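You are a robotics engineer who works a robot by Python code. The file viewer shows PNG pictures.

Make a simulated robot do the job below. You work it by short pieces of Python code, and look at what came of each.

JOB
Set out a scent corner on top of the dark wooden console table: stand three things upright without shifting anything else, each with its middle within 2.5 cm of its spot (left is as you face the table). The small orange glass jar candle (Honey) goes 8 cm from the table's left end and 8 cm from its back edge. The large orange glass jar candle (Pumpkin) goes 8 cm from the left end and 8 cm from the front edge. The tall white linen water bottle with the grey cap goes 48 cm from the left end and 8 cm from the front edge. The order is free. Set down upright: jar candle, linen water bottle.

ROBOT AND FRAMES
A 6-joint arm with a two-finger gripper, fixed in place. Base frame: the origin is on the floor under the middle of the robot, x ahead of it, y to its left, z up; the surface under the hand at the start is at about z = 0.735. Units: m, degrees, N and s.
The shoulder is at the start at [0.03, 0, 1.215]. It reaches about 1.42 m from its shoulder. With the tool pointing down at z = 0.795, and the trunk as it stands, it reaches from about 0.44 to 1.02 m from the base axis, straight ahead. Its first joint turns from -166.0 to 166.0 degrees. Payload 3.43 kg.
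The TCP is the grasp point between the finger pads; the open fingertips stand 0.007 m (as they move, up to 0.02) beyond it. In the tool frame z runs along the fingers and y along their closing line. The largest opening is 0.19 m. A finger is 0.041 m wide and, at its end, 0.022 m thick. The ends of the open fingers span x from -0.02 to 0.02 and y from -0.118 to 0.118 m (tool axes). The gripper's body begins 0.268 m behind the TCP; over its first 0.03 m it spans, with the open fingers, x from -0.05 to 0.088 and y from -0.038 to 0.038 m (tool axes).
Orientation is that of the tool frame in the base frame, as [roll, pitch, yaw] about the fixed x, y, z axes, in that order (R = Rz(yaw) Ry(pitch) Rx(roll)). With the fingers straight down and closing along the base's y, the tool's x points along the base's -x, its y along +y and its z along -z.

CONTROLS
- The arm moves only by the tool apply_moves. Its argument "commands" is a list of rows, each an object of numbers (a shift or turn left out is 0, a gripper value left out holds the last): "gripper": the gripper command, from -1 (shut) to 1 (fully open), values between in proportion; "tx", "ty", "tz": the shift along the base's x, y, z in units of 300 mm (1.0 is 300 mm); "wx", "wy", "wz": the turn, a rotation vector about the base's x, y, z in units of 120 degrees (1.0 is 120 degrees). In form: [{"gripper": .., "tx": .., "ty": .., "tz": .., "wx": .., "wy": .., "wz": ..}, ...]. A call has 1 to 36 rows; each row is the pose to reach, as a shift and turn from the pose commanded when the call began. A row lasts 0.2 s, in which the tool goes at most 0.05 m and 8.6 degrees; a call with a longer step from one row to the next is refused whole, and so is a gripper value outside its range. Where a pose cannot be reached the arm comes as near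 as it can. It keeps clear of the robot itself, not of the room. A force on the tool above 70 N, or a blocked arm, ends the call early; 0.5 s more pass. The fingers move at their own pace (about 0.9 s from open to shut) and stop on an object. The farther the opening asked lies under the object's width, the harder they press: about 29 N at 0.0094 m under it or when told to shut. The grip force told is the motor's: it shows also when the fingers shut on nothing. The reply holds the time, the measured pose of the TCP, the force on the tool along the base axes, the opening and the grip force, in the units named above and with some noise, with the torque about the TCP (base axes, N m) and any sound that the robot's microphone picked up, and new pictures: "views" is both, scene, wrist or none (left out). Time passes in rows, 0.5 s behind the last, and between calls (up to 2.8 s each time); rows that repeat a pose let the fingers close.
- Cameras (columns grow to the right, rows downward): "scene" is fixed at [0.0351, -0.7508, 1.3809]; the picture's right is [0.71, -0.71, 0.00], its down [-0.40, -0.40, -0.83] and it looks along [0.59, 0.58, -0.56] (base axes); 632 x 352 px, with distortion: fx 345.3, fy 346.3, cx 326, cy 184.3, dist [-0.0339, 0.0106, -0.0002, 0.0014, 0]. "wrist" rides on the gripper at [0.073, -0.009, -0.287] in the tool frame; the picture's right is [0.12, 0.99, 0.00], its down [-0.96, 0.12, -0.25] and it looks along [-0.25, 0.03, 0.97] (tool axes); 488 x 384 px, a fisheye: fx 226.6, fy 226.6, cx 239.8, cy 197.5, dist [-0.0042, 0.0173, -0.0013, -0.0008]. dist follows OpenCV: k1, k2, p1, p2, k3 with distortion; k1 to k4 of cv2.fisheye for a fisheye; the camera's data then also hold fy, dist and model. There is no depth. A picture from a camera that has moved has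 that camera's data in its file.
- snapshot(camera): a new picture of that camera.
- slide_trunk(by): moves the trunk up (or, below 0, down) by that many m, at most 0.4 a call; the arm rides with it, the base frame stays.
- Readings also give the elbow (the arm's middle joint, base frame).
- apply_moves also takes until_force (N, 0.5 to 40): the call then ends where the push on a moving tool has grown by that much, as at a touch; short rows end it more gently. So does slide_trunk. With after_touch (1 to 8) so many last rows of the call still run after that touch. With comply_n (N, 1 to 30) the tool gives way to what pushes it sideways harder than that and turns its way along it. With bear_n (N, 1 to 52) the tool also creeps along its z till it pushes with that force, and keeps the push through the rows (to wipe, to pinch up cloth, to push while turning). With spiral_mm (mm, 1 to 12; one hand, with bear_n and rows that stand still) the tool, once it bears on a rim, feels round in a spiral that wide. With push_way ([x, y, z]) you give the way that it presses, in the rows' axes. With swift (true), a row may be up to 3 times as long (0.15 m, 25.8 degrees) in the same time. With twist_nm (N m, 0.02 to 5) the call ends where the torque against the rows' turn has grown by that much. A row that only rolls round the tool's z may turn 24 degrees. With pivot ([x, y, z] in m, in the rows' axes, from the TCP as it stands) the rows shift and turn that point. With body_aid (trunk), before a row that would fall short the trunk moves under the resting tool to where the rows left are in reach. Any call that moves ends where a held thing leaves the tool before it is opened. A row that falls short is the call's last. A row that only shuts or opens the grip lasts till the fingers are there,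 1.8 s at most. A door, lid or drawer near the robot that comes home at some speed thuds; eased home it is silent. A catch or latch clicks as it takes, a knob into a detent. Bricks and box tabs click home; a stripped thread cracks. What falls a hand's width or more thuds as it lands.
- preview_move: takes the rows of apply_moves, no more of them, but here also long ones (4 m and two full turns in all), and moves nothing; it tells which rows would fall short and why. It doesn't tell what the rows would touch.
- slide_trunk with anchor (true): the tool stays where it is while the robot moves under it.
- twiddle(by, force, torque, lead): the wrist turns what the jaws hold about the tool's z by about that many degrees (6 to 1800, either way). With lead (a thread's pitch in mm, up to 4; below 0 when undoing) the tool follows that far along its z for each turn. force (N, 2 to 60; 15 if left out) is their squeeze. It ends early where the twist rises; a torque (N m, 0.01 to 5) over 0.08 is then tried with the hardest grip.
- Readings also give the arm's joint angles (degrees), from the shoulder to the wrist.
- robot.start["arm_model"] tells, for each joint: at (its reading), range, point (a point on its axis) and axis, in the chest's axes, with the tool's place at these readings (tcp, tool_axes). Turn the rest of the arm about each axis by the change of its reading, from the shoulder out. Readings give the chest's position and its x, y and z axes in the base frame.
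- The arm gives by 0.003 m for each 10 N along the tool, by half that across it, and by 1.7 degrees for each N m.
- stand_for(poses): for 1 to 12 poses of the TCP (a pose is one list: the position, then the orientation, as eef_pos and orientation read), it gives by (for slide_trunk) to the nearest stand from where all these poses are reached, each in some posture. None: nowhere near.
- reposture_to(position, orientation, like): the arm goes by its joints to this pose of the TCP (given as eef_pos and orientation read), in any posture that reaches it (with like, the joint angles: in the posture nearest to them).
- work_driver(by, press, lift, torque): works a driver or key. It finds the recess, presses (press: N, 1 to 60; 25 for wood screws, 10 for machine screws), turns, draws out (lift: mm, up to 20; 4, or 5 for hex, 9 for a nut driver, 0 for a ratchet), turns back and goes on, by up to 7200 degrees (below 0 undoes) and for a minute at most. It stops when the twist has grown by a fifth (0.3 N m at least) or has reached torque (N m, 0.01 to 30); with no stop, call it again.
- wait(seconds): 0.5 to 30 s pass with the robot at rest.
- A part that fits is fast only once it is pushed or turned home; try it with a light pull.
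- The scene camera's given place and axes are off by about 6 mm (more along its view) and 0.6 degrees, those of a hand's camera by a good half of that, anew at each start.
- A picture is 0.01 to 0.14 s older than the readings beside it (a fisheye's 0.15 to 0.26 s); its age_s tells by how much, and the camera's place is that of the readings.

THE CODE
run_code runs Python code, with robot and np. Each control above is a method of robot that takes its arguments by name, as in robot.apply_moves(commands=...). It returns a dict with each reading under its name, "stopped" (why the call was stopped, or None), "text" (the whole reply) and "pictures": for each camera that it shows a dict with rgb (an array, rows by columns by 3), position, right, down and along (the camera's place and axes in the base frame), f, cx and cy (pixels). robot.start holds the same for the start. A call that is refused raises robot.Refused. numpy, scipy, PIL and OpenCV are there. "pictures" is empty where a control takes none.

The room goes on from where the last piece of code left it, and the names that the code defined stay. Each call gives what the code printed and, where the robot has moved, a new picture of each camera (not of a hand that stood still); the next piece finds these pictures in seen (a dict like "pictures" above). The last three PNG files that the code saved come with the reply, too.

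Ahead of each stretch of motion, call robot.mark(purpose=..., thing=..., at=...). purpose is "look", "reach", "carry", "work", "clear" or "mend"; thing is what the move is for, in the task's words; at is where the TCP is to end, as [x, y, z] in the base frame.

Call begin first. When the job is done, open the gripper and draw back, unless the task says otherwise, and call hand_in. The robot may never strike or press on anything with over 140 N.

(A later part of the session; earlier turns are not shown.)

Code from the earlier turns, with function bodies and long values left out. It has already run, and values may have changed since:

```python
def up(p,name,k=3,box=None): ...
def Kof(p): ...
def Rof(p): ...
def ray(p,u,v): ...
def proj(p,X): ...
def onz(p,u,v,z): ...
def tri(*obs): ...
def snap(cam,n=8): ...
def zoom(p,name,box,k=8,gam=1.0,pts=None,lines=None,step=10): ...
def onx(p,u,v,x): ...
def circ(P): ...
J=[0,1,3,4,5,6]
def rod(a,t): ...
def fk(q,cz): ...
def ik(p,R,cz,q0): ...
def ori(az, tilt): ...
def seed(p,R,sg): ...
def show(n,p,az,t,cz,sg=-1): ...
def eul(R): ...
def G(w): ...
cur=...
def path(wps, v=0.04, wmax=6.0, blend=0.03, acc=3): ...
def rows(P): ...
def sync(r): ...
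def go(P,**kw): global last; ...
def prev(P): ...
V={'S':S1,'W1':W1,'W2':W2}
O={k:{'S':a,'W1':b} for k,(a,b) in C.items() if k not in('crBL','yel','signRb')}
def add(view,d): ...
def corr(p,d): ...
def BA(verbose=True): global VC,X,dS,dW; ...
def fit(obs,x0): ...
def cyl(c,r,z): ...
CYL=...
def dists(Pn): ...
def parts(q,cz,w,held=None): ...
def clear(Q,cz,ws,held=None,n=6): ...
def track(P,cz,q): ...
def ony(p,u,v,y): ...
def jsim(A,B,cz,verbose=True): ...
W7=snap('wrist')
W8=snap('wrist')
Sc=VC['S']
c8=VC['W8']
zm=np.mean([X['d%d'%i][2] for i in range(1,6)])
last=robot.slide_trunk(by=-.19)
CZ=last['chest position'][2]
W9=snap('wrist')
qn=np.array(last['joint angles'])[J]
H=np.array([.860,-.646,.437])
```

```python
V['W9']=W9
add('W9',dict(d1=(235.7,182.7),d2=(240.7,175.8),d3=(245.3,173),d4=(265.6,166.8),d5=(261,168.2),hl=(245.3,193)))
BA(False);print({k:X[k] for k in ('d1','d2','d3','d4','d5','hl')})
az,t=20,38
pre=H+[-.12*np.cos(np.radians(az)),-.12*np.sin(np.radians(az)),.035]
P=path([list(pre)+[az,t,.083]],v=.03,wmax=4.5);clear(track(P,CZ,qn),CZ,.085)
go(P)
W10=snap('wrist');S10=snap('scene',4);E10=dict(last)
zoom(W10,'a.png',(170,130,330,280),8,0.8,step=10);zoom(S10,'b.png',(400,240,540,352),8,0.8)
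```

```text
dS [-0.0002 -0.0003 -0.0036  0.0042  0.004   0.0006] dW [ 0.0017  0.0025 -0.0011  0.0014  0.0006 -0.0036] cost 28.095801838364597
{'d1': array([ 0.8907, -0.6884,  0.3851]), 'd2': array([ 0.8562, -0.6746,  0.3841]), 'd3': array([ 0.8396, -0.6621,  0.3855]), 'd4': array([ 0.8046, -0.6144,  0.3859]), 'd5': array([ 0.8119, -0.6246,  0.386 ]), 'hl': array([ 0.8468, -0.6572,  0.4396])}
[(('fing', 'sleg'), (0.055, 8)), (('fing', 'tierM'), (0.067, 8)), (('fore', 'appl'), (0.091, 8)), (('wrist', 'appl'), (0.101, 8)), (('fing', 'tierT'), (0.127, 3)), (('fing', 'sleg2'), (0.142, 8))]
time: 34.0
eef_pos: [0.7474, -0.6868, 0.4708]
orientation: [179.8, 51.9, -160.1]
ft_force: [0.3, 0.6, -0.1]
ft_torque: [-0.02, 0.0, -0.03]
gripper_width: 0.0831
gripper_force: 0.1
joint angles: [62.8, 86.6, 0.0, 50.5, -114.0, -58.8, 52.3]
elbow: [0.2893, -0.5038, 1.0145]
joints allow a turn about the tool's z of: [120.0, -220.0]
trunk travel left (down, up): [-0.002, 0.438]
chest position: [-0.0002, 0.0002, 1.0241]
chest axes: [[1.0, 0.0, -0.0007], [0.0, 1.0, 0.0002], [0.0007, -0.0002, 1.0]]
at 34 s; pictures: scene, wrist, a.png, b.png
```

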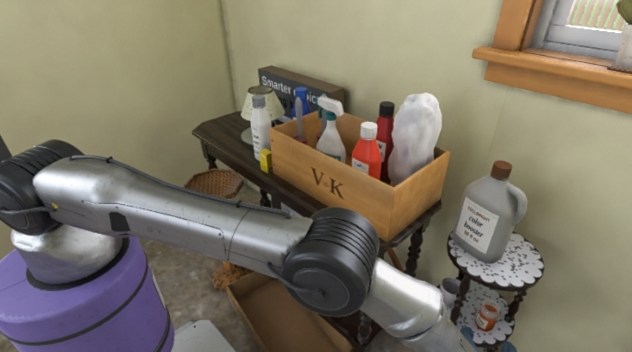

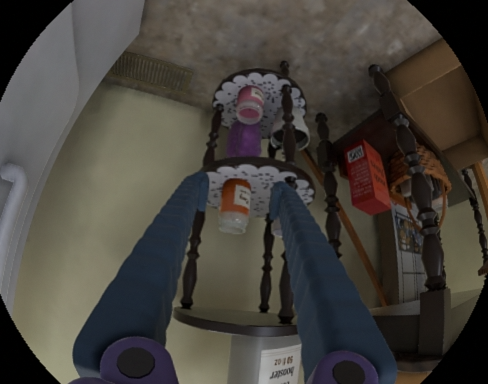

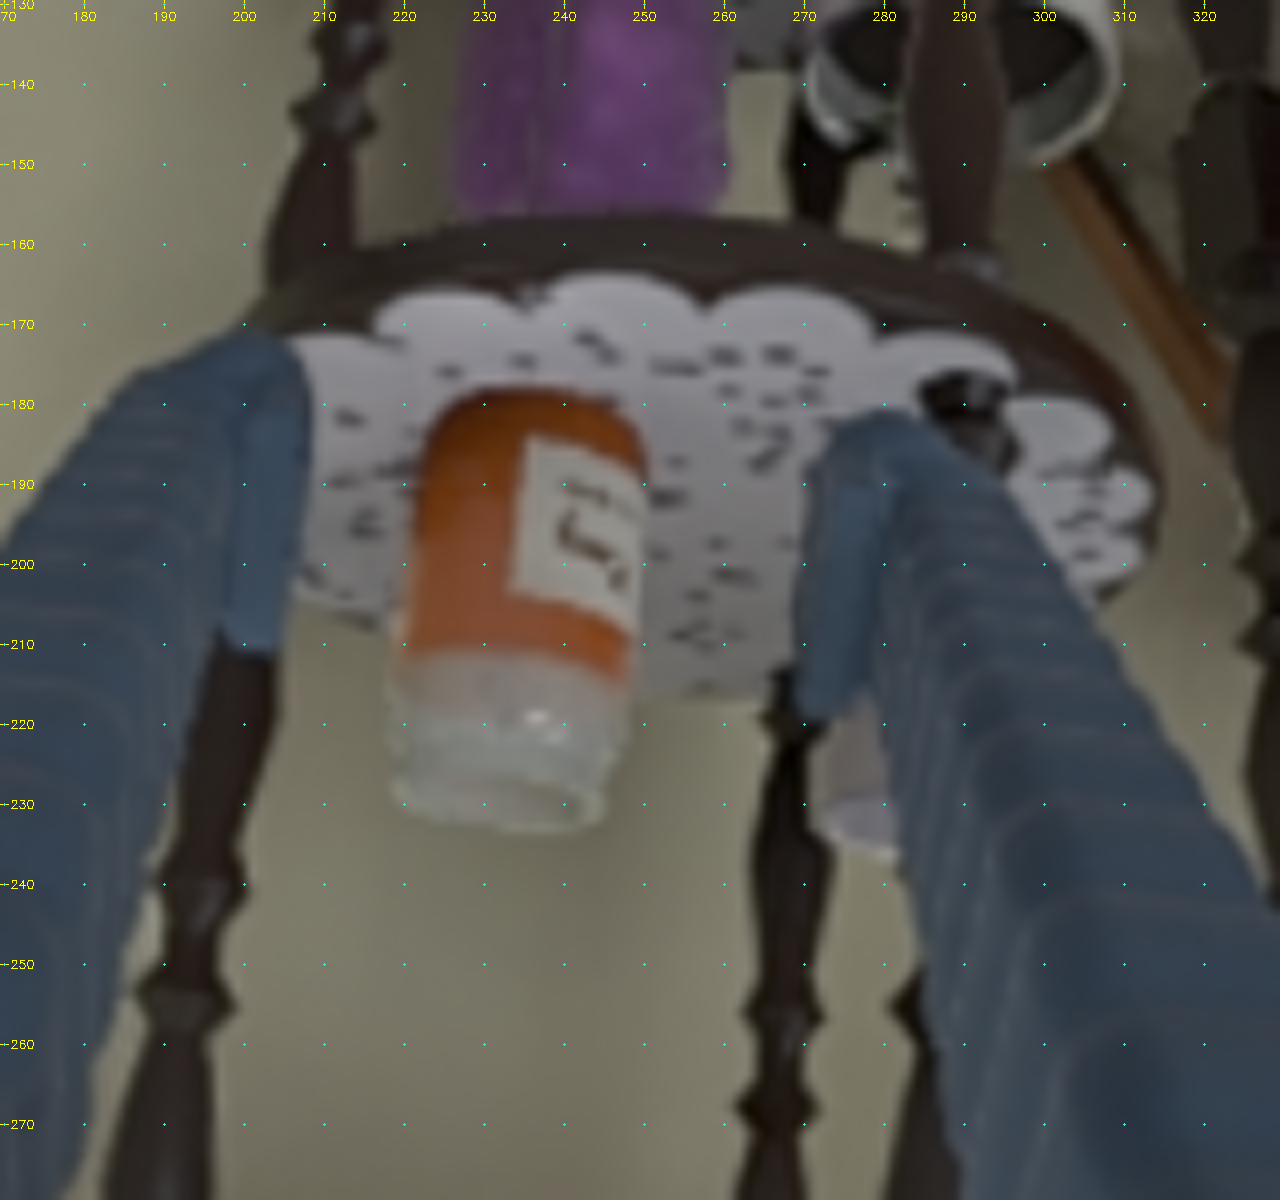

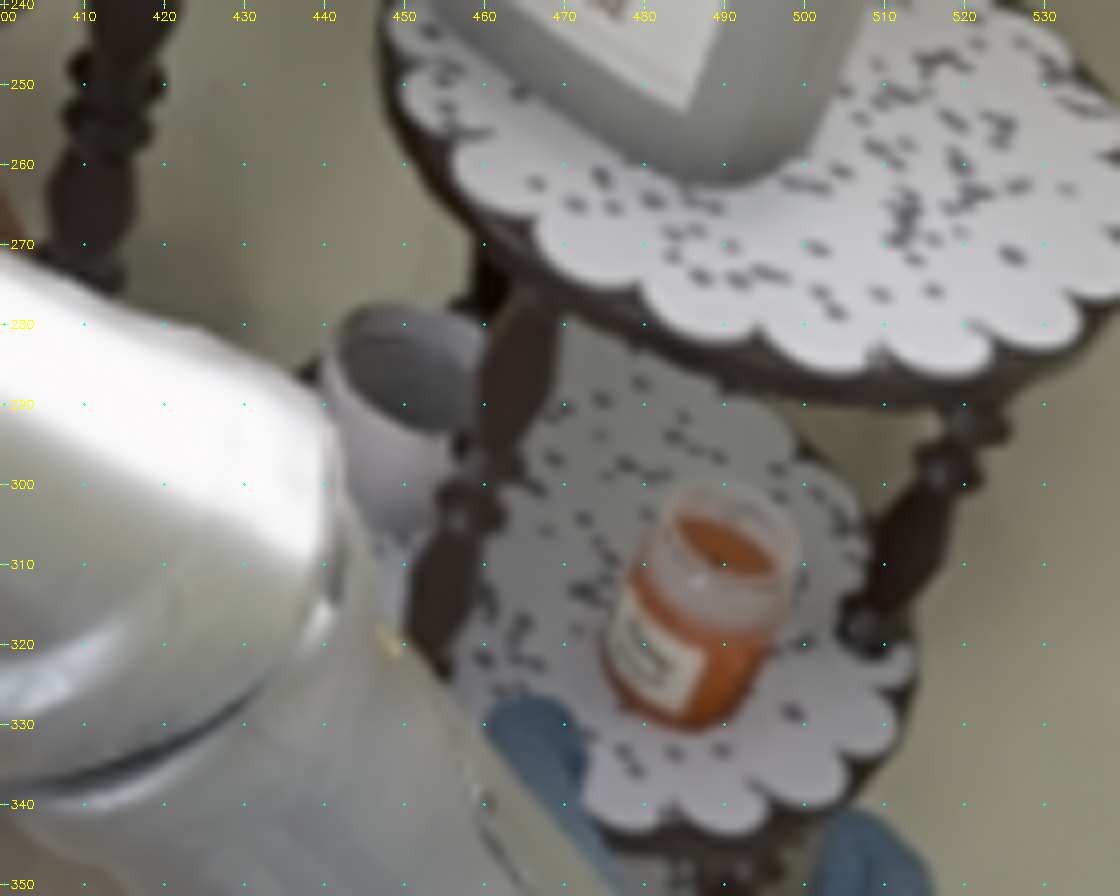

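```python
V['W10']=W10
add('W10',dict(d1=(213,181.7),d2=(225.7,176),d3=(234.9,174.7),d4=(266.8,173.9),d5=(260,174),hl=(233,203.2),hl2=(235.3,183.7),hrim=(231.6,229.8),lf=(289.8,178.3)))
add('W9',dict(hl2=(246.8,180),hrim=(249.3,212.5),lf=(283.5,166)));add('W8',dict(hl2=(251.4,127.8),lf=(282.3,114)));add('S',dict(hl2=(484.6,329.7)))
BA(False);print({k:X[k] for k in ('d1','d2','d3','d4','d5','hl','hl2','hrim','lf','prim')})
Sc=VC['S'];zm=np.mean([X['d%d'%i][2] for i in range(1,6)])
hc=X['hrim'][:2];L=[cyl(hc,.027,zm),cyl(hc,.0295,zm+.01),cyl(hc,.0295,zm+.07),cyl(hc,.026,X['hrim'][2])]+[cyl(X['lf'],.014,zm+h) for h in (.012,.05,.1,.18)]
zoom(VC['W10'],'a.png',(170,130,330,320),6,0.8,lines=L);zoom(Sc,'b.png',(430,260,530,350),10,0.8,lines=L);zoom(VC['W8'],'c.png',(220,95,320,195),9,0.8,lines=L)
```

```text
dS [-0.0003 -0.0001 -0.003   0.0046  0.0044 -0.0002] dW [ 0.0019  0.0025 -0.001   0.0006 -0.0001 -0.0037] cost 30.451944076024333
{'d1': array([ 0.8898, -0.6887,  0.3875]), 'd2': array([ 0.8551, -0.6749,  0.3866]), 'd3': array([ 0.8391, -0.6625,  0.3876]), 'd4': array([ 0.8049, -0.6147,  0.3869]), 'd5': array([ 0.8119, -0.6249,  0.3873]), 'hl': array([ 0.8462, -0.6573,  0.4411]), 'hl2': array([ 0.844 , -0.6581,  0.4036]), 'hrim': array([ 0.871 , -0.6446,  0.482 ]), 'lf': array([ 0.7942, -0.5718,  0.3872]), 'prim': array([0.7579, 0.1885, 0.2832])}
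at 34 s; pictures: a.png, b.png, c.png
```

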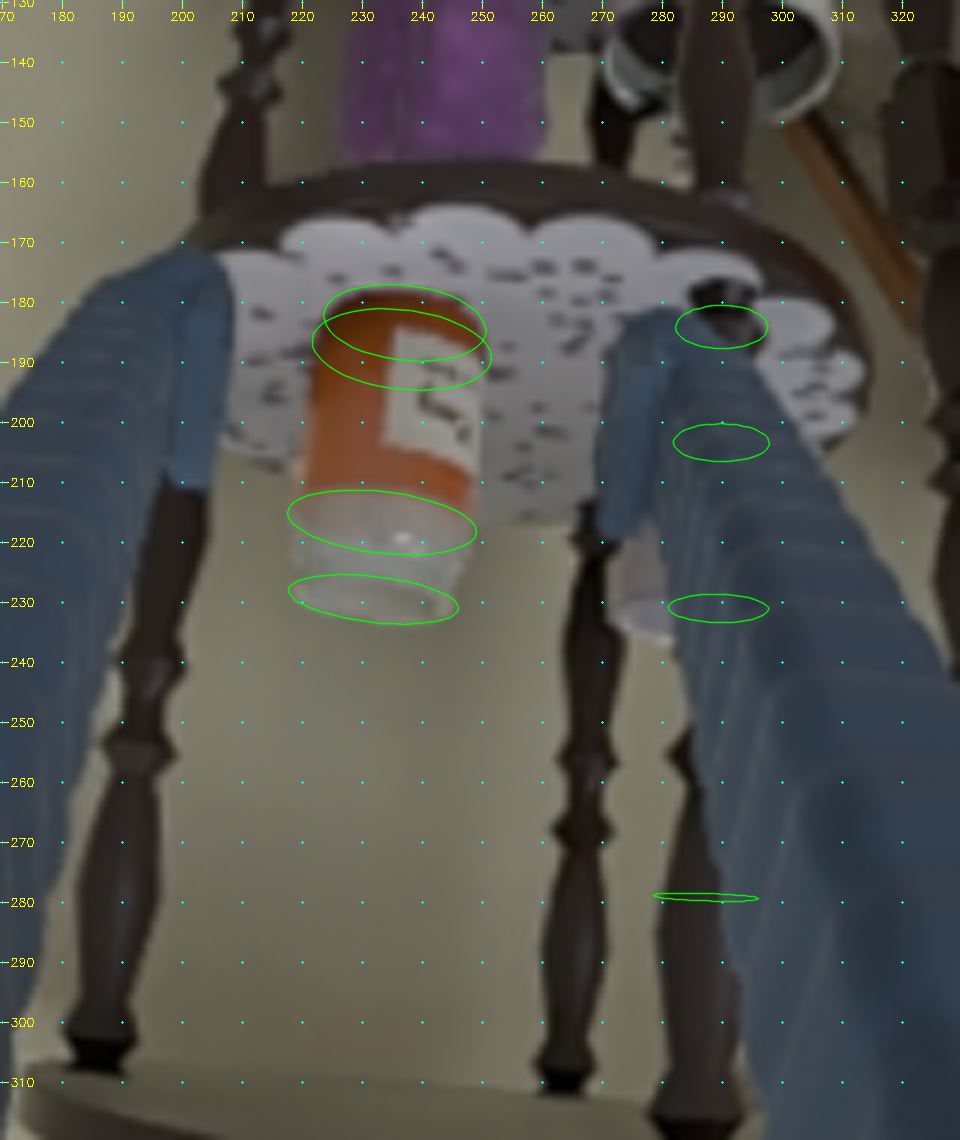

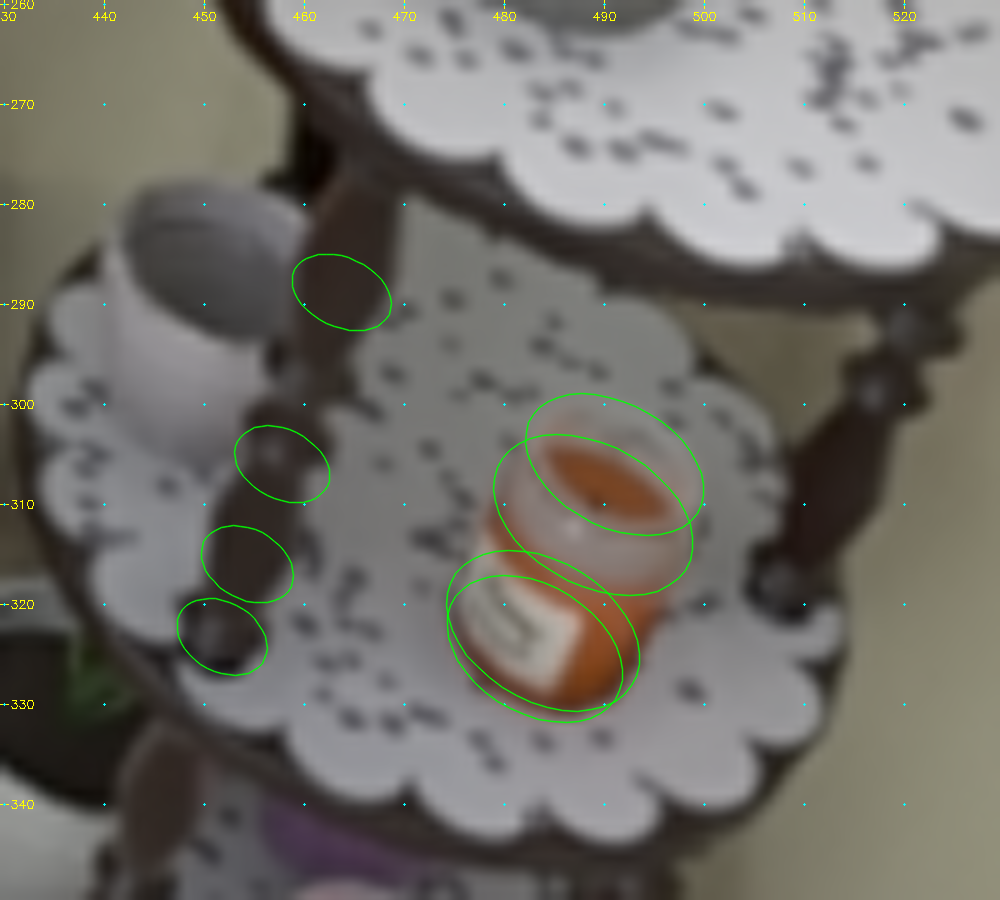

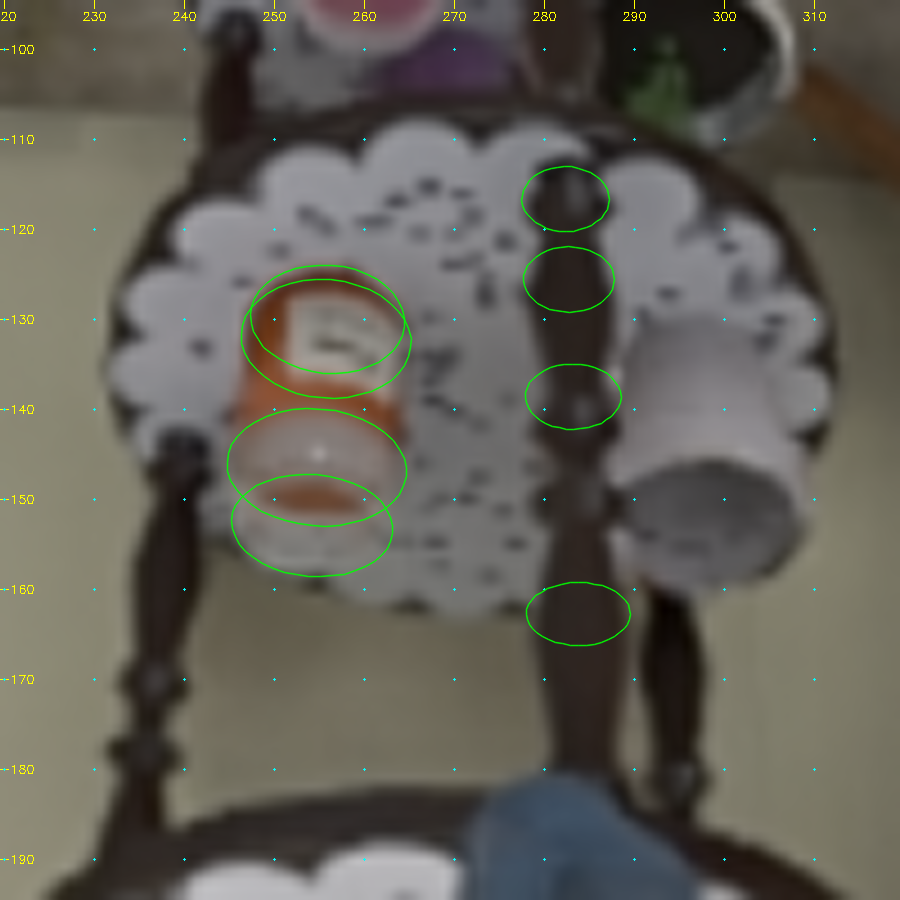

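```python
H=np.array([.8705,-.6447,.433]);u=np.array([np.cos(np.radians(20)),np.sin(np.radians(20)),0])
CYL['tierM']=(.905,-.589,.135,.367,.387);CYL['sleg']=(.794,-.572,.014,0,.65);CYL['sleg2']=(.947,-.693,.014,0,.65)
qn=np.array(last['joint angles'])[J]
P=path([list(H-.07*u+[0,0,.018])+[20,38,.083],list(H)+[20,38,.083]],v=.016,blend=.01,acc=3)
Q=track(P,CZ,qn);print(Q[-1]);clear(Q,CZ,.083);r=prev(P)
if 'every row' in r['text']:
    robot.mark(purpose='reach',thing='small jar candle (Honey)',at=[float(v) for v in H])
    r=go(P)
    W11=snap('wrist',4);S11=snap('scene',4)
    zoom(corr(W11,dW),'a.png',(170,130,330,280),6,0.8,step=10,lines=L[:4],pts=[last['eef_pos']]);zoom(S11,'b.png',(430,260,530,352),8,0.8)
```

```text
[  54.7831   95.7636   33.2661 -114.6615  -56.7355   63.7413]
[(('fing', 'sleg'), (0.012, 6)), (('fing', 'sleg2'), (0.022, 11)), (('fing', 'tierM'), (0.023, 11)), (('wrist', 'tierT'), (0.08, 11)), (('fing', 'tierT'), (0.087, 11)), (('fore', 'appl'), (0.092, 0))]
every row is in reach
time: 36.9
eef_pos: [0.8711, -0.6452, 0.4291]
orientation: [179.8, 51.9, -160.1]
ft_force: [-0.4, 0.4, 0.5]
ft_torque: [0.01, -0.03, 0.0]
gripper_width: 0.0831
gripper_force: 0.0
joint angles: [54.8, 95.5, 0.0, 33.4, -114.7, -56.7, 63.9]
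elbow: [0.3507, -0.4614, 0.9259]
joints allow a turn about the tool's z of: [110.0, -230.0]
trunk travel left (down, up): [-0.002, 0.438]
chest position: [-0.0001, 0.0003, 1.0241]
chest axes: [[1.0, 0.0, -0.0008], [0.0, 1.0, 0.0001], [0.0008, -0.0001, 1.0]]
at 37 s; pictures: scene, wrist, a.png, b.png
```

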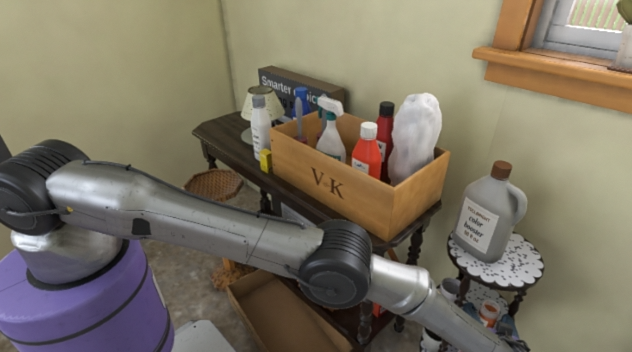

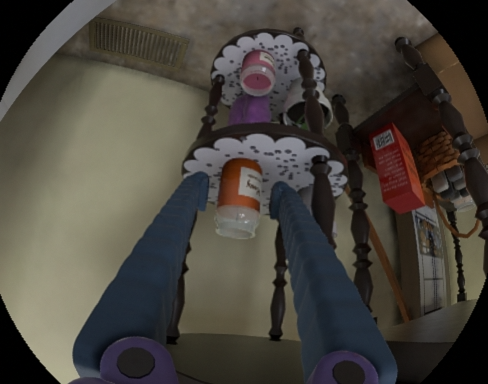

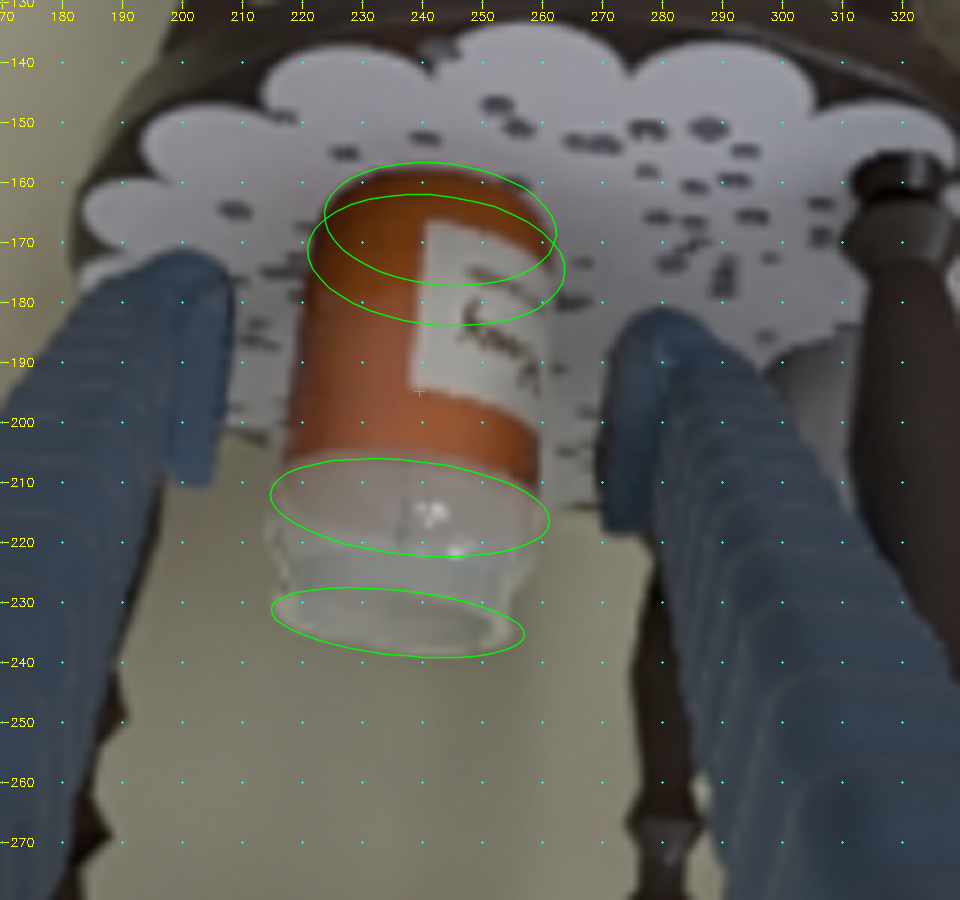

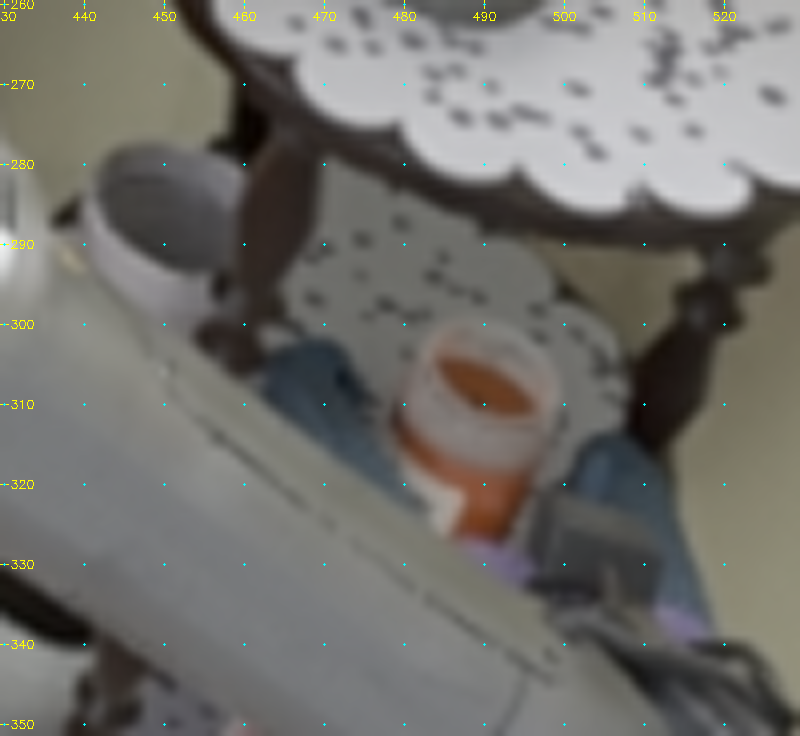

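```python
a=list(cur['p'])+[20,38]
r=go([a+[.066],a+[0]])
qn=np.array(last['joint angles'])[J];H=cur['p'].copy()
HP=np.array([.863,.618,.733+.043])
def test(wps,held,**kw):
    P=path(wps,**kw);Q=track(P,CZ,qn);print(len(P),'maxstep',np.abs(np.diff(Q,axis=0)).max(0).round(1),'min',Q.min(0).round(),'max',Q.max(0).round(),'travel',np.abs(np.diff(Q,axis=0)).sum(0).round());return P,Q
out=[list(H+[0,0,.035])+[20,38,0],list(H-.17*u+[0,0,.06])+[20,38,0]]
for mid_ in ([[.56,-.50,.85,20,38,0],[.54,.0,.90,50,38,0],[.55,.30,.90,60,38,0],[.62,.54,.88,35,38,0]],
             [[.60,-.48,.98,20,38,0],[.59,.0,1.02,35,38,0],[.57,.28,1.0,45,38,0],[.64,.54,.90,30,38,0]],
             [[.53,-.50,.80,25,38,0],[.52,.0,.85,65,38,0],[.53,.32,.86,70,38,0],[.62,.56,.86,40,38,0]]):
    P,Q=test(out+mid_+[list(HP+[0,0,.06])+[18,38,0]],None,v=.04,blend=.04);clear(Q[9:],CZ,.058,held=(.03,.043,.052))
```

```text
time: 38.2
eef_pos: [0.8711, -0.6446, 0.432]
orientation: [179.7, 51.9, -160.3]
ft_force: [2.1, -1.4, 2.7]
mean force: [0.38, -0.27, 0.98]
ft_torque: [-0.05, 0.02, 0.03]
gripper_width: 0.0548
gripper_force: 28.5
joint angles: [54.8, 95.8, 0.0, 32.9, -114.8, -57.0, 64.3]
elbow: [0.3538, -0.4592, 0.9205]
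joints allow a turn about the tool's z of: [110.0, -230.0]
trunk travel left (down, up): [-0.002, 0.438]
chest position: [-0.0002, 0.0003, 1.0241]
chest axes: [[1.0, 0.0, -0.0007], [0.0, 1.0, 0.0001], [0.0007, -0.0001, 1.0]]
short [ 0.5423  0.0674  0.8999 52.2273 38.      0.    ] 0.003333992627384878
short [ 0.5436  0.1067  0.9    53.5563 38.      0.    ] 0.008974525146471993
short [ 0.5449  0.146   0.9    54.8675 38.      0.    ] 0.012765314715766647
short [ 0.5462  0.1853  0.9    56.1747 38.      0.    ] 0.01457476831832667
short [ 0.5476  0.2246  0.9    57.4272 38.      0.    ] 0.014443258220337657
short [ 0.5498  0.2639  0.8997 58.2662 38.      0.    ] 0.012995607877358957
short [ 0.5545  0.3029  0.8986 57.7461 38.      0.    ] 0.011681098655934377
short [ 0.5628  0.3413  0.8963 55.3093 38.      0.    ] 0.01052549364434608
short [ 0.5731  0.3791  0.8934 51.723  38.      0.    ] 0.006826416540765576
51 maxstep [ 8.1  4.6  7.6 16.6  2.5  7.1] min [ -47.   16.   35. -114.  -59.  -46.] max [ 69.  94. 147.  65. -23.  63.] travel [132. 107. 162. 185.  42. 117.]
[(('fing', 'bottle'), (0.032, 25)), (('fing', 'crate'), (0.034, 23)), (('held', 'top'), (0.041, 41)), (('held', 'crate'), (0.047, 10)), (('held', 'bottle'), (0.051, 25)), (('held', 'apron'), (0.056, 41))]
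short [ 0.5796  0.1458  1.0096 40.2053 38.      0.    ] 0.002571560869502082
short [ 0.5768  0.185   1.0068 41.5992 38.      0.    ] 0.004898497723225152
short [ 0.5744  0.2243  1.0036 42.8863 38.      0.    ] 0.005612658436732132
short [ 0.574   0.2635  0.9985 43.6231 38.      0.    ] 0.005103056126442251
short [ 0.5781  0.3017  0.9896 43.1371 38.      0.    ] 0.003594048913725886
53 maxstep [ 7.2  4.7  7.1 18.4  2.9 11.9] min [ -48.   -1.   35. -116.  -61.  -46.] max [ 66.  94. 147.  65. -23.  63.] travel [127. 142. 162. 191.  51. 130.]
[(('fing', 'bottle'), (0.027, 28)), (('held', 'bottle'), (0.03, 27)), (('held', 'crate'), (0.034, 11)), (('held', 'top'), (0.041, 43)), (('fing', 'orange'), (0.055, 16)), (('held', 'apron'), (0.056, 43))]
50 maxstep [ 7.5  4.4  7.5 13.   3.2  8.6] min [ -46.   23.   35. -119.  -61.  -46.] max [ 71.  94. 147.  65. -23.  63.] travel [134.  93. 162. 194.  44. 108.]
[(('held', 'top'), (0.041, 40)), (('fing', 'yellow'), (0.053, 22)), (('fing', 'crate'), (0.056, 21)), (('held', 'apron'), (0.056, 40)), (('fing', 'bottle'), (0.057, 24)), (('held', 'yellow'), (0.063, 22))]
at 38 s; pictures: scene, wrist
```

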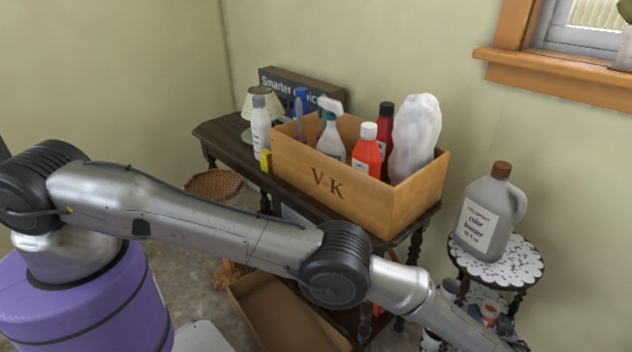

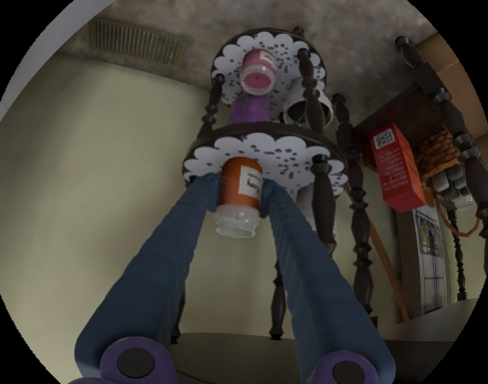

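```python
out=[list(H+[0,0,.03])+[20,38,0],list(H-.13*u+[0,0,.045])+[20,38,0],[.66,-.68,.51,15,38,0]]
P1,Q1=test(out,None,v=.028,blend=.012);clear(Q1,CZ,.055,held=(.03,.043,.052));prev(P1)
save=dict(cur)
for dz in (.19,.28):
    for k in (0,.5,1): clear([Q1[-1]],CZ+dz*k,.055,held=(.03,.043,.052),n=3)
    cur.update(p=np.array([.66,-.68,.51+dz]),az=15)
    P=path([[.61,-.54,1.02,15,38,0],[.63,-.30,1.115,15,38,0],[.71,.05,1.115,15,38,0],[.79,.42,1.09,15,38,0],[.85,.618,1.02,15,38,0],list(HP+[0,0,.07])+[15,38,0]],v=.046,blend=.05)
    Q=track(P,CZ+dz,Q1[-1]);print(dz,len(P),'maxstep',np.abs(np.diff(Q,axis=0)).max(0).round(1),'min',Q.min(0).round(),'max',Q.max(0).round());clear(Q,CZ+dz,.055,held=(.03,.043,.052),n=8)
    show('place',HP,15,38,CZ+dz)
    cur.update(save)
```

```text
12 maxstep [1.6 2.8 6.3 2.2 1.3 3.9] min [  55.   77.   34. -114.  -59.   39.] max [  68.   95.   72. -107.  -55.   63.] travel [13. 18. 37.  9.  6. 24.]
[(('held', 'tierM'), (-0.007, 0)), (('fing', 'sleg'), (0.026, 0)), (('fing', 'sleg2'), (0.028, 0)), (('fing', 'tierM'), (0.029, 0)), (('held', 'sleg2'), (0.042, 0)), (('held', 'sleg'), (0.046, 3))]
every row is in reach
[(('held', 'tierT'), (0.12, 0)), (('fing', 'sleg'), (0.123, 0)), (('held', 'sleg'), (0.124, 0))]
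[(('held', 'tierT'), (0.087, 0)), (('fing', 'tierT'), (0.102, 0)), (('fing', 'sleg'), (0.123, 0))]
[(('held', 'tierT'), (0.088, 0)), (('fing', 'tierT'), (0.106, 0)), (('fore', 'appl'), (0.125, 0))]
0.19 40 maxstep [7.2 4.7 5.4 9.7 1.8 5.2] min [ -46.   13.   74. -106.  -54.  -41.] max [ 68.  76. 147.  64. -26.  39.]
[(('held', 'spray'), (0.046, 20)), (('held', 'top'), (0.052, 39)), (('held', 'brush'), (0.053, 22)), (('held', 'apron'), (0.067, 39)), (('held', 'orange'), (0.068, 15)), (('held', 'blue'), (0.072, 24)), (('held', 'bottle'), (0.072, 25)), (('held', 'lampT'), (0.077, 30))]
place 15 38 1.2142 [-46.  66.  92.  46. -34. -20.] 0.0 elb [0.403 0.385 1.411] wr [0.547 0.533 1.032]
[(('held', 'tierT'), (0.12, 0)), (('fing', 'sleg'), (0.123, 0)), (('held', 'sleg'), (0.124, 0))]
[(('held', 'tierT'), (0.087, 0)), (('fing', 'tierT'), (0.098, 0)), (('fing', 'sleg'), (0.123, 0))]
[(('held', 'tierT'), (0.126, 0)), (('held', 'jug'), (0.133, 0)), (('fing', 'jug'), (0.138, 0))]
short [ 0.6708 -0.1216  1.115  15.     38.      0.    ] 0.002230974307788244
short [ 0.6808 -0.0778  1.115  15.     38.      0.    ] 0.010079134979670161
short [ 0.6908 -0.0339  1.1149 15.     38.      0.    ] 0.01494534133650889
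short [ 0.7008  0.01    1.1146 15.     38.      0.    ] 0.016550978640018955
short [ 0.7106  0.0539  1.1135 15.     38.      0.    ] 0.014749682435393882
short [ 0.7203  0.0979  1.1115 15.     38.      0.    ] 0.009446025320825793
0.28 39 maxstep [7.2 4.6 6.1 9.  2.6 4.2] min [ -46.   25.   74. -106.  -54.  -28.] max [ 68.  76. 147.  53. -31.  38.]
[(('held', 'spray'), (0.047, 19)), (('held', 'top'), (0.052, 38)), (('held', 'brush'), (0.054, 21)), (('held', 'orange'), (0.067, 14)), (('held', 'apron'), (0.067, 38)), (('held', 'blue'), (0.071, 23)), (('held', 'bottle'), (0.072, 24)), (('held', 'lampT'), (0.076, 29))]
place 15 38 1.3042 [-46.  74.  87.  43. -36. -16.] 0.0 elb [0.419 0.401 1.423] wr [0.547 0.533 1.032]
at 38 s; pictures: scene, wrist
```

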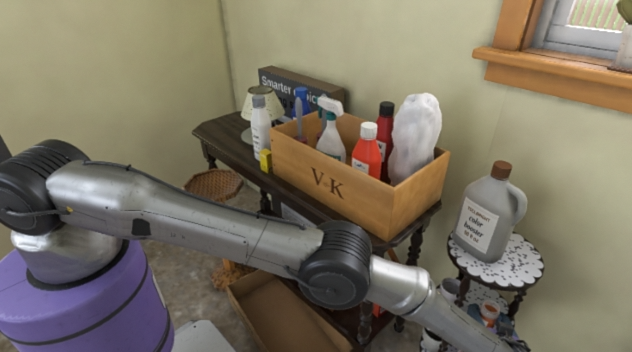

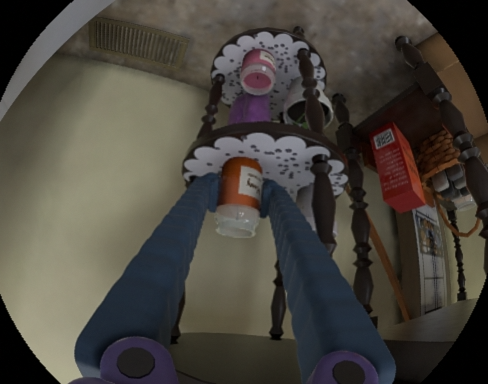

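```python
robot.mark(purpose='carry',thing='small jar candle (Honey)',at=[float(v) for v in HP])
r=go(P1)
if not r['stopped'] and r['gripper_width']>.05:
    last=robot.slide_trunk(by=.19);print(last['text']);cur['p']=cur['p']+[0,0,.19];CZ=last['chest position'][2];qn=np.array(last['joint angles'])[J]
    P,Q=test([[.61,-.54,1.02,15,38,0],[.645,-.30,1.13,15,38,0],[.76,.0,1.13,15,38,0],[.81,.42,1.10,15,38,0],[.85,.612,1.0,15,38,0]],None,v=.046,blend=.05)
    clear(Q,CZ,.055,held=(.03,.043,.052),n=8);prev(P)
```

```text
time: 41.0
eef_pos: [0.6606, -0.6808, 0.5109]
orientation: [179.5, 52.2, -165.1]
ft_force: [0.2, -0.8, -2.7]
ft_torque: [0.01, 0.05, 0.03]
gripper_width: 0.0548
gripper_force: 28.6
joint angles: [67.7, 76.9, 0.0, 71.3, -107.3, -55.1, 39.9]
elbow: [0.2457, -0.5251, 1.1132]
joints allow a turn about the tool's z of: [130.0, -210.0]
trunk travel left (down, up): [-0.002, 0.438]
chest position: [-0.0002, 0.0002, 1.024]
chest axes: [[1.0, 0.0, -0.0006], [0.0, 1.0, 0.0002], [0.0006, -0.0002, 1.0]]
time: 44.3
eef_pos: [0.6606, -0.6803, 0.6997]
orientation: [179.6, 52.1, -165.6]
ft_force: [0.0, -0.1, -1.4]
ft_torque: [-0.02, -0.01, 0.0]
gripper_width: 0.0548
gripper_force: 29.2
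joint angles: [67.7, 76.8, 0.0, 71.9, -106.6, -54.8, 39.4]
elbow: [0.243, -0.5226, 1.2989]
trunk travel left (down, up): [-0.192, 0.248]
chest position: [0.001, -0.0001, 1.2128]
chest axes: [[1.0, 0.0, -0.0006], [0.0, 1.0, 0.0002], [0.0006, -0.0002, 1.0]]
37 maxstep [ 6.3  4.7  5.4 10.   2.3  5.6] min [ -46.   15.   74. -106.  -54.  -43.] max [ 68.  76. 139.  66. -25.  39.] travel [114.  92. 107. 174.  33.  89.]
[(('held', 'spray'), (0.058, 21)), (('held', 'brush'), (0.067, 22)), (('held', 'blue'), (0.072, 25)), (('held', 'orange'), (0.075, 16)), (('held', 'duster'), (0.08, 15)), (('held', 'lampT'), (0.08, 31)), (('fing', 'duster'), (0.085, 15)), (('held', 'tierT'), (0.09, 0))]
Traceback (most recent call last):
  File "code33", line 7, in <module>
    clear(Q,CZ,.055,held=(.03,.043,.052),n=8);prev(P)
                                              ~~~~^^^
  File "code9", line 40, in prev
    r=robot.preview_move(commands=rows(np.array(P,float)));print(r['text']);return r
Refused: the rows must be a list of 1 to 36 entries
at 44 s; pictures: scene, wrist
```

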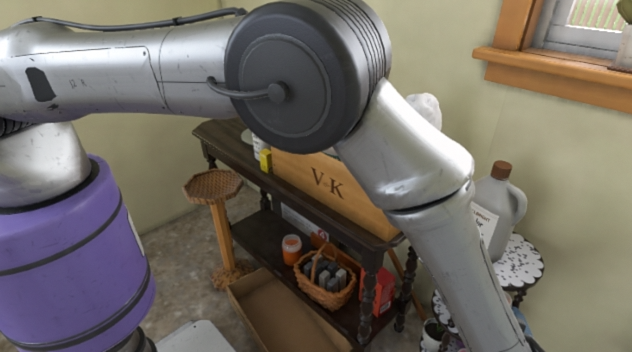

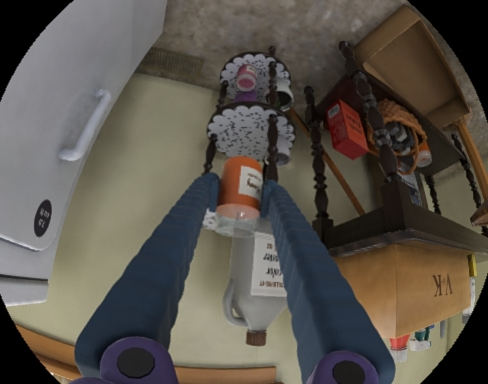

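```python
P,Q=test([[.61,-.54,1.02,15,38,0],[.645,-.30,1.13,15,38,0],[.76,.0,1.13,15,38,0],[.815,.42,1.10,15,38,0],[.858,.614,.985,15,38,0]],None,v=.049,blend=.05)
clear(Q,CZ,.055,held=(.03,.043,.052),n=8);r=prev(P)
if 'every row' in r['text']:
    go(P);W12=snap('wrist');S12=snap('scene',4)
    T=np.array([[.602,.2,.733],[.603,.646,.733],[.679,.698,.733],[.866,.698,.733],[.942,.646,.733],[.943,.2,.733]]);TL=[np.linspace(T[i],T[i+1],10) for i in range(5)]
    zoom(corr(W12,dW),'a.png',(80,0,400,280),4,0.7,step=20,lines=TL,pts=[[.863,.618,.733],[.682,.618,.733]]);zoom(S12,'b.png',(130,20,330,190),6,0.7)
```

```text
35 maxstep [ 6.7  5.   5.7 10.6  2.5  6. ] min [ -46.   15.   74. -106.  -54.  -41.] max [ 68.  76. 139.  64. -24.  39.] travel [114.  93. 108. 173.  33.  87.]
[(('held', 'spray'), (0.059, 20)), (('held', 'brush'), (0.067, 21)), (('held', 'blue'), (0.073, 23)), (('held', 'orange'), (0.075, 15)), (('held', 'lampT'), (0.078, 29)), (('held', 'duster'), (0.079, 14)), (('fing', 'duster'), (0.085, 14)), (('held', 'tierT'), (0.09, 0))]
every row is in reach
time: 52.4
eef_pos: [0.8581, 0.6124, 0.9869]
orientation: [179.6, 52.0, -165.0]
ft_force: [-0.5, -0.4, -2.1]
ft_torque: [0.01, 0.02, -0.02]
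gripper_width: 0.0548
gripper_force: 28.5
joint angles: [-45.8, 47.1, 0.0, 97.3, 64.3, -26.3, -41.5]
elbow: [0.341, 0.3186, 1.5675]
joints allow a turn about the tool's z of: [210.0, -130.0]
trunk travel left (down, up): [-0.192, 0.248]
chest position: [0.0013, 0.0004, 1.2129]
chest axes: [[1.0, 0.0, -0.0008], [0.0, 1.0, -0.0003], [0.0008, 0.0003, 1.0]]
at 52 s; pictures: scene, wrist, a.png, b.png
```

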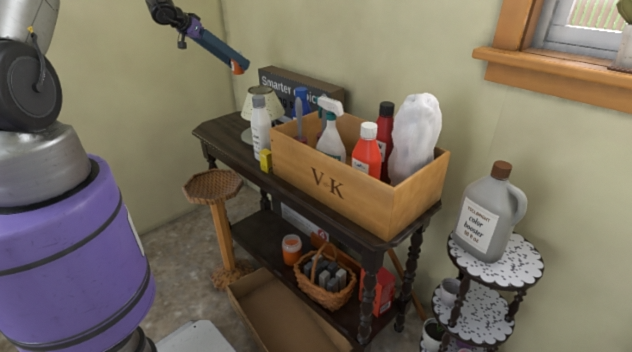

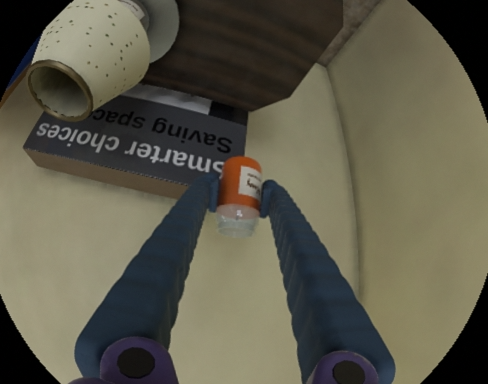

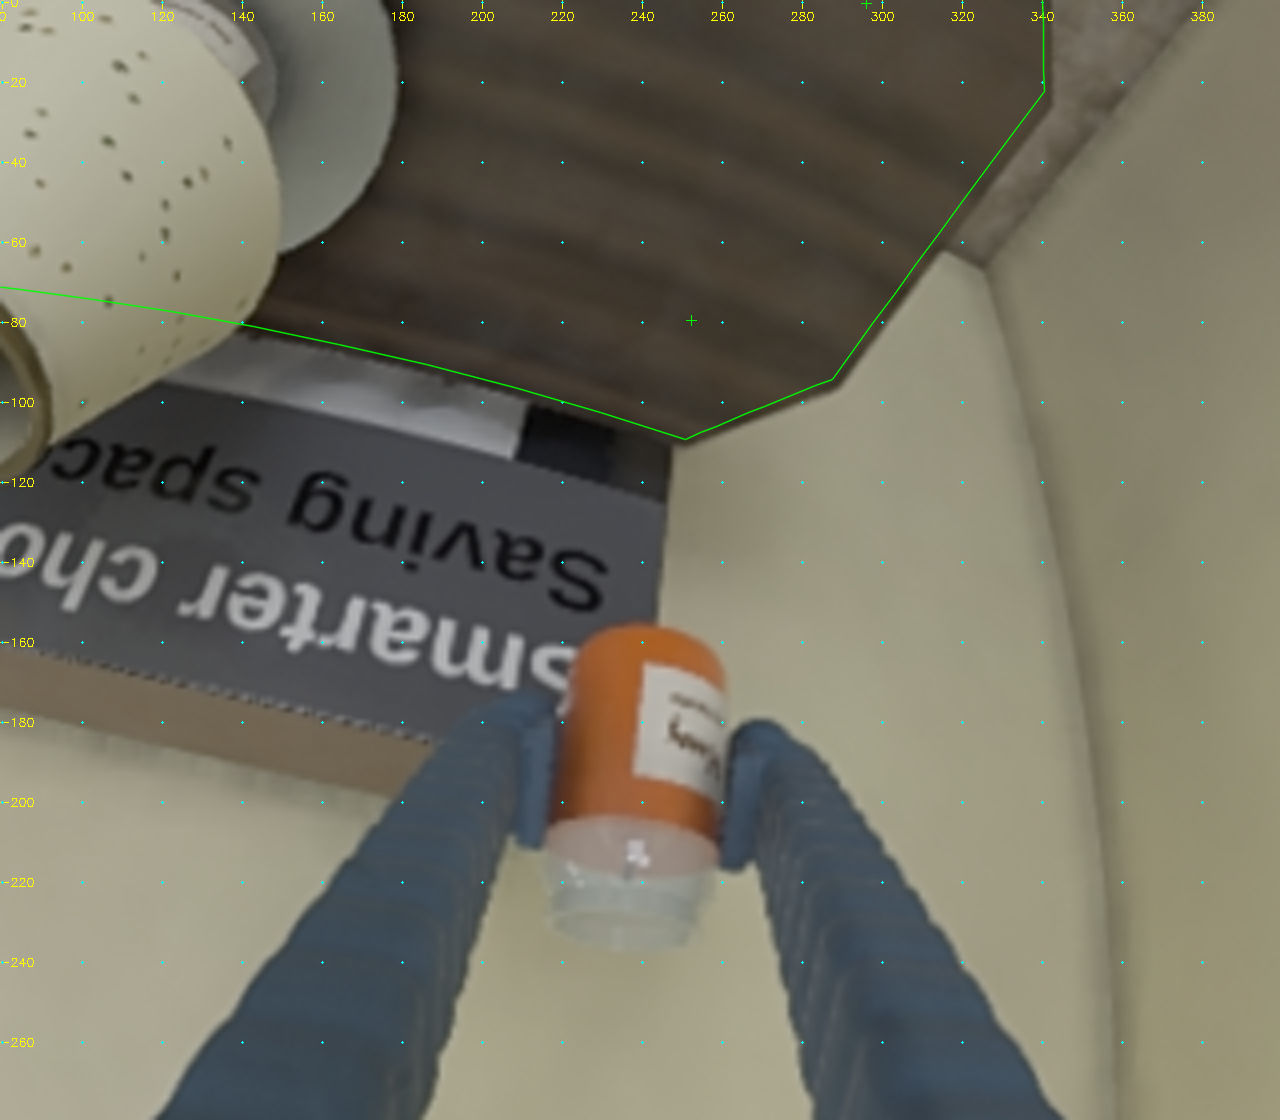

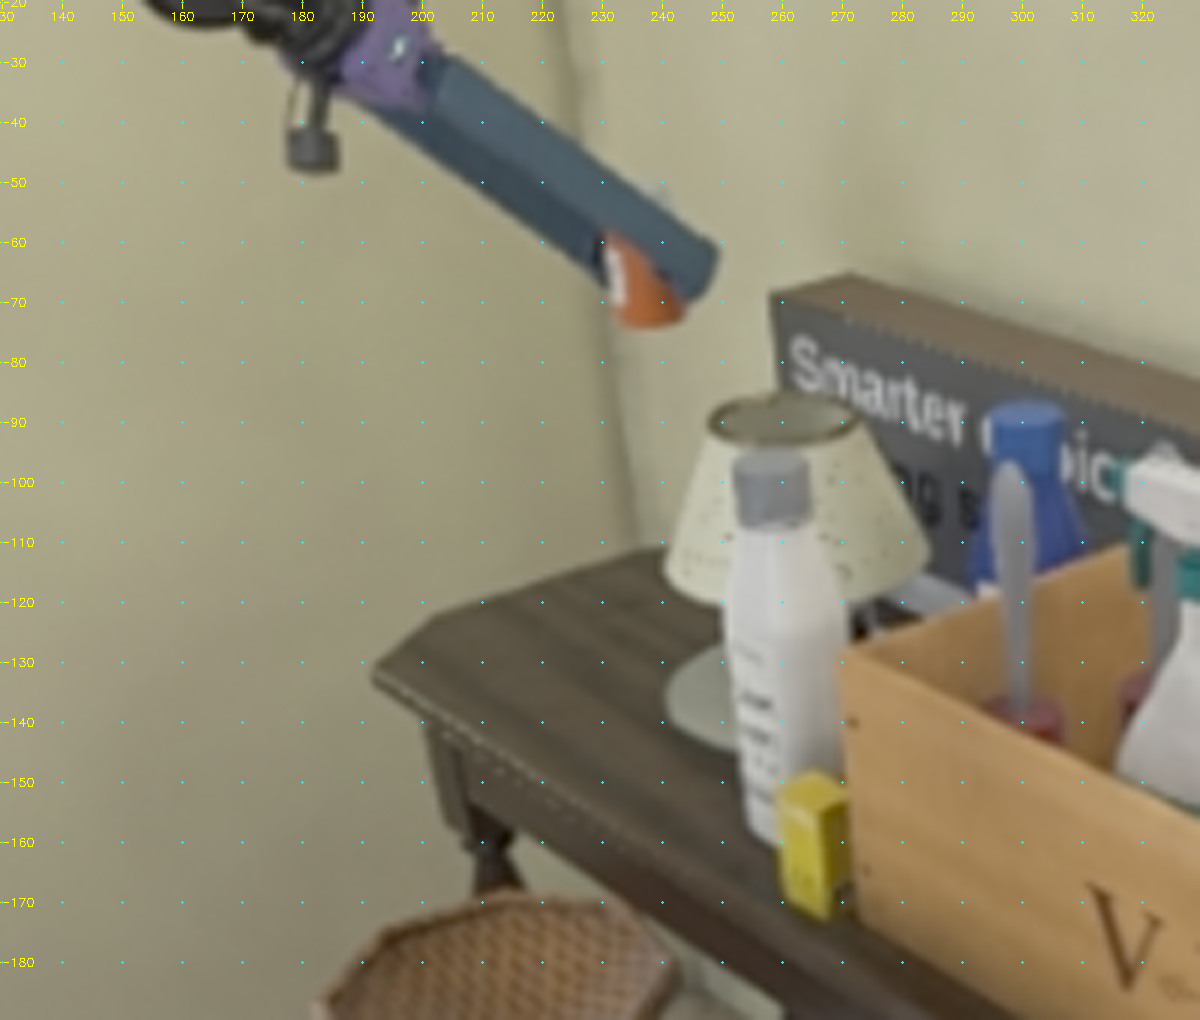

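```python
c=corr(W12,dW);print([onz(c,*q,.735) for q in [(342.7,25),(288.5,96.7),(251.5,111.2)]])
HP=np.array([.865,.6205,.779])
robot.mark(purpose='carry',thing='small jar candle (Honey)',at=[float(v) for v in HP])
go(path([[HP[0],HP[1],.791,15,38,0]],v=.035))
r=go([[HP[0],HP[1],z,15,38,0] for z in np.arange(.789,.766,-.002)],until_force=2.5)
W13=snap('wrist',4);S13=snap('scene',4)
zoom(corr(W13,dW),'a.png',(120,60,380,280),4,0.7,step=20,lines=TL);zoom(S13,'b.png',(160,60,300,170),7,0.7)
```

```text
[array([0.6804, 0.7028, 0.735 ]), array([0.8697, 0.7018, 0.735 ]), array([0.9451, 0.649 , 0.735 ])]
time: 54.6
eef_pos: [0.8639, 0.6191, 0.7908]
orientation: [179.4, 52.0, -165.5]
ft_force: [-0.1, -0.4, -1.8]
ft_torque: [0.02, -0.04, -0.02]
gripper_width: 0.0548
gripper_force: 28.1
joint angles: [-45.8, 63.7, 0.0, 92.8, 46.6, -33.6, -21.0]
elbow: [0.4011, 0.3795, 1.4242]
joints allow a turn about the tool's z of: [190.0, -150.0]
trunk travel left (down, up): [-0.192, 0.248]
chest position: [0.0015, 0.0004, 1.2129]
chest axes: [[1.0, 0.0, -0.001], [0.0, 1.0, -0.0003], [0.001, 0.0003, 1.0]]
time: 56.9
eef_pos: [0.8667, 0.6193, 0.7782]
orientation: [179.5, 52.0, -165.4]
ft_force: [-0.4, 1.4, -0.4]
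ft_torque: [-0.01, 0.05, -0.02]
gripper_width: 0.0548
gripper_force: 29.0
joint angles: [-45.8, 64.9, 0.0, 92.2, 46.2, -33.8, -20.5]
elbow: [0.4048, 0.385, 1.4153]
joints allow a turn about the tool's z of: [190.0, -150.0]
trunk travel left (down, up): [-0.19, 0.25]
chest position: [0.0014, 0.0003, 1.2129]
chest axes: [[1.0, 0.0, -0.0009], [0.0, 1.0, -0.0002], [0.0009, 0.0002, 1.0]]
stopped in row 9: the force on the tool changed by as much as was asked; the commanded pose now lies on the row's line, as far along as the tool got
STOPPED stopped in row 9: the force on the tool changed by as much as was asked; the commanded pose now lies on the row's line, as far along as the tool got
at 57 s; pictures: scene, wrist, a.png, b.png
```

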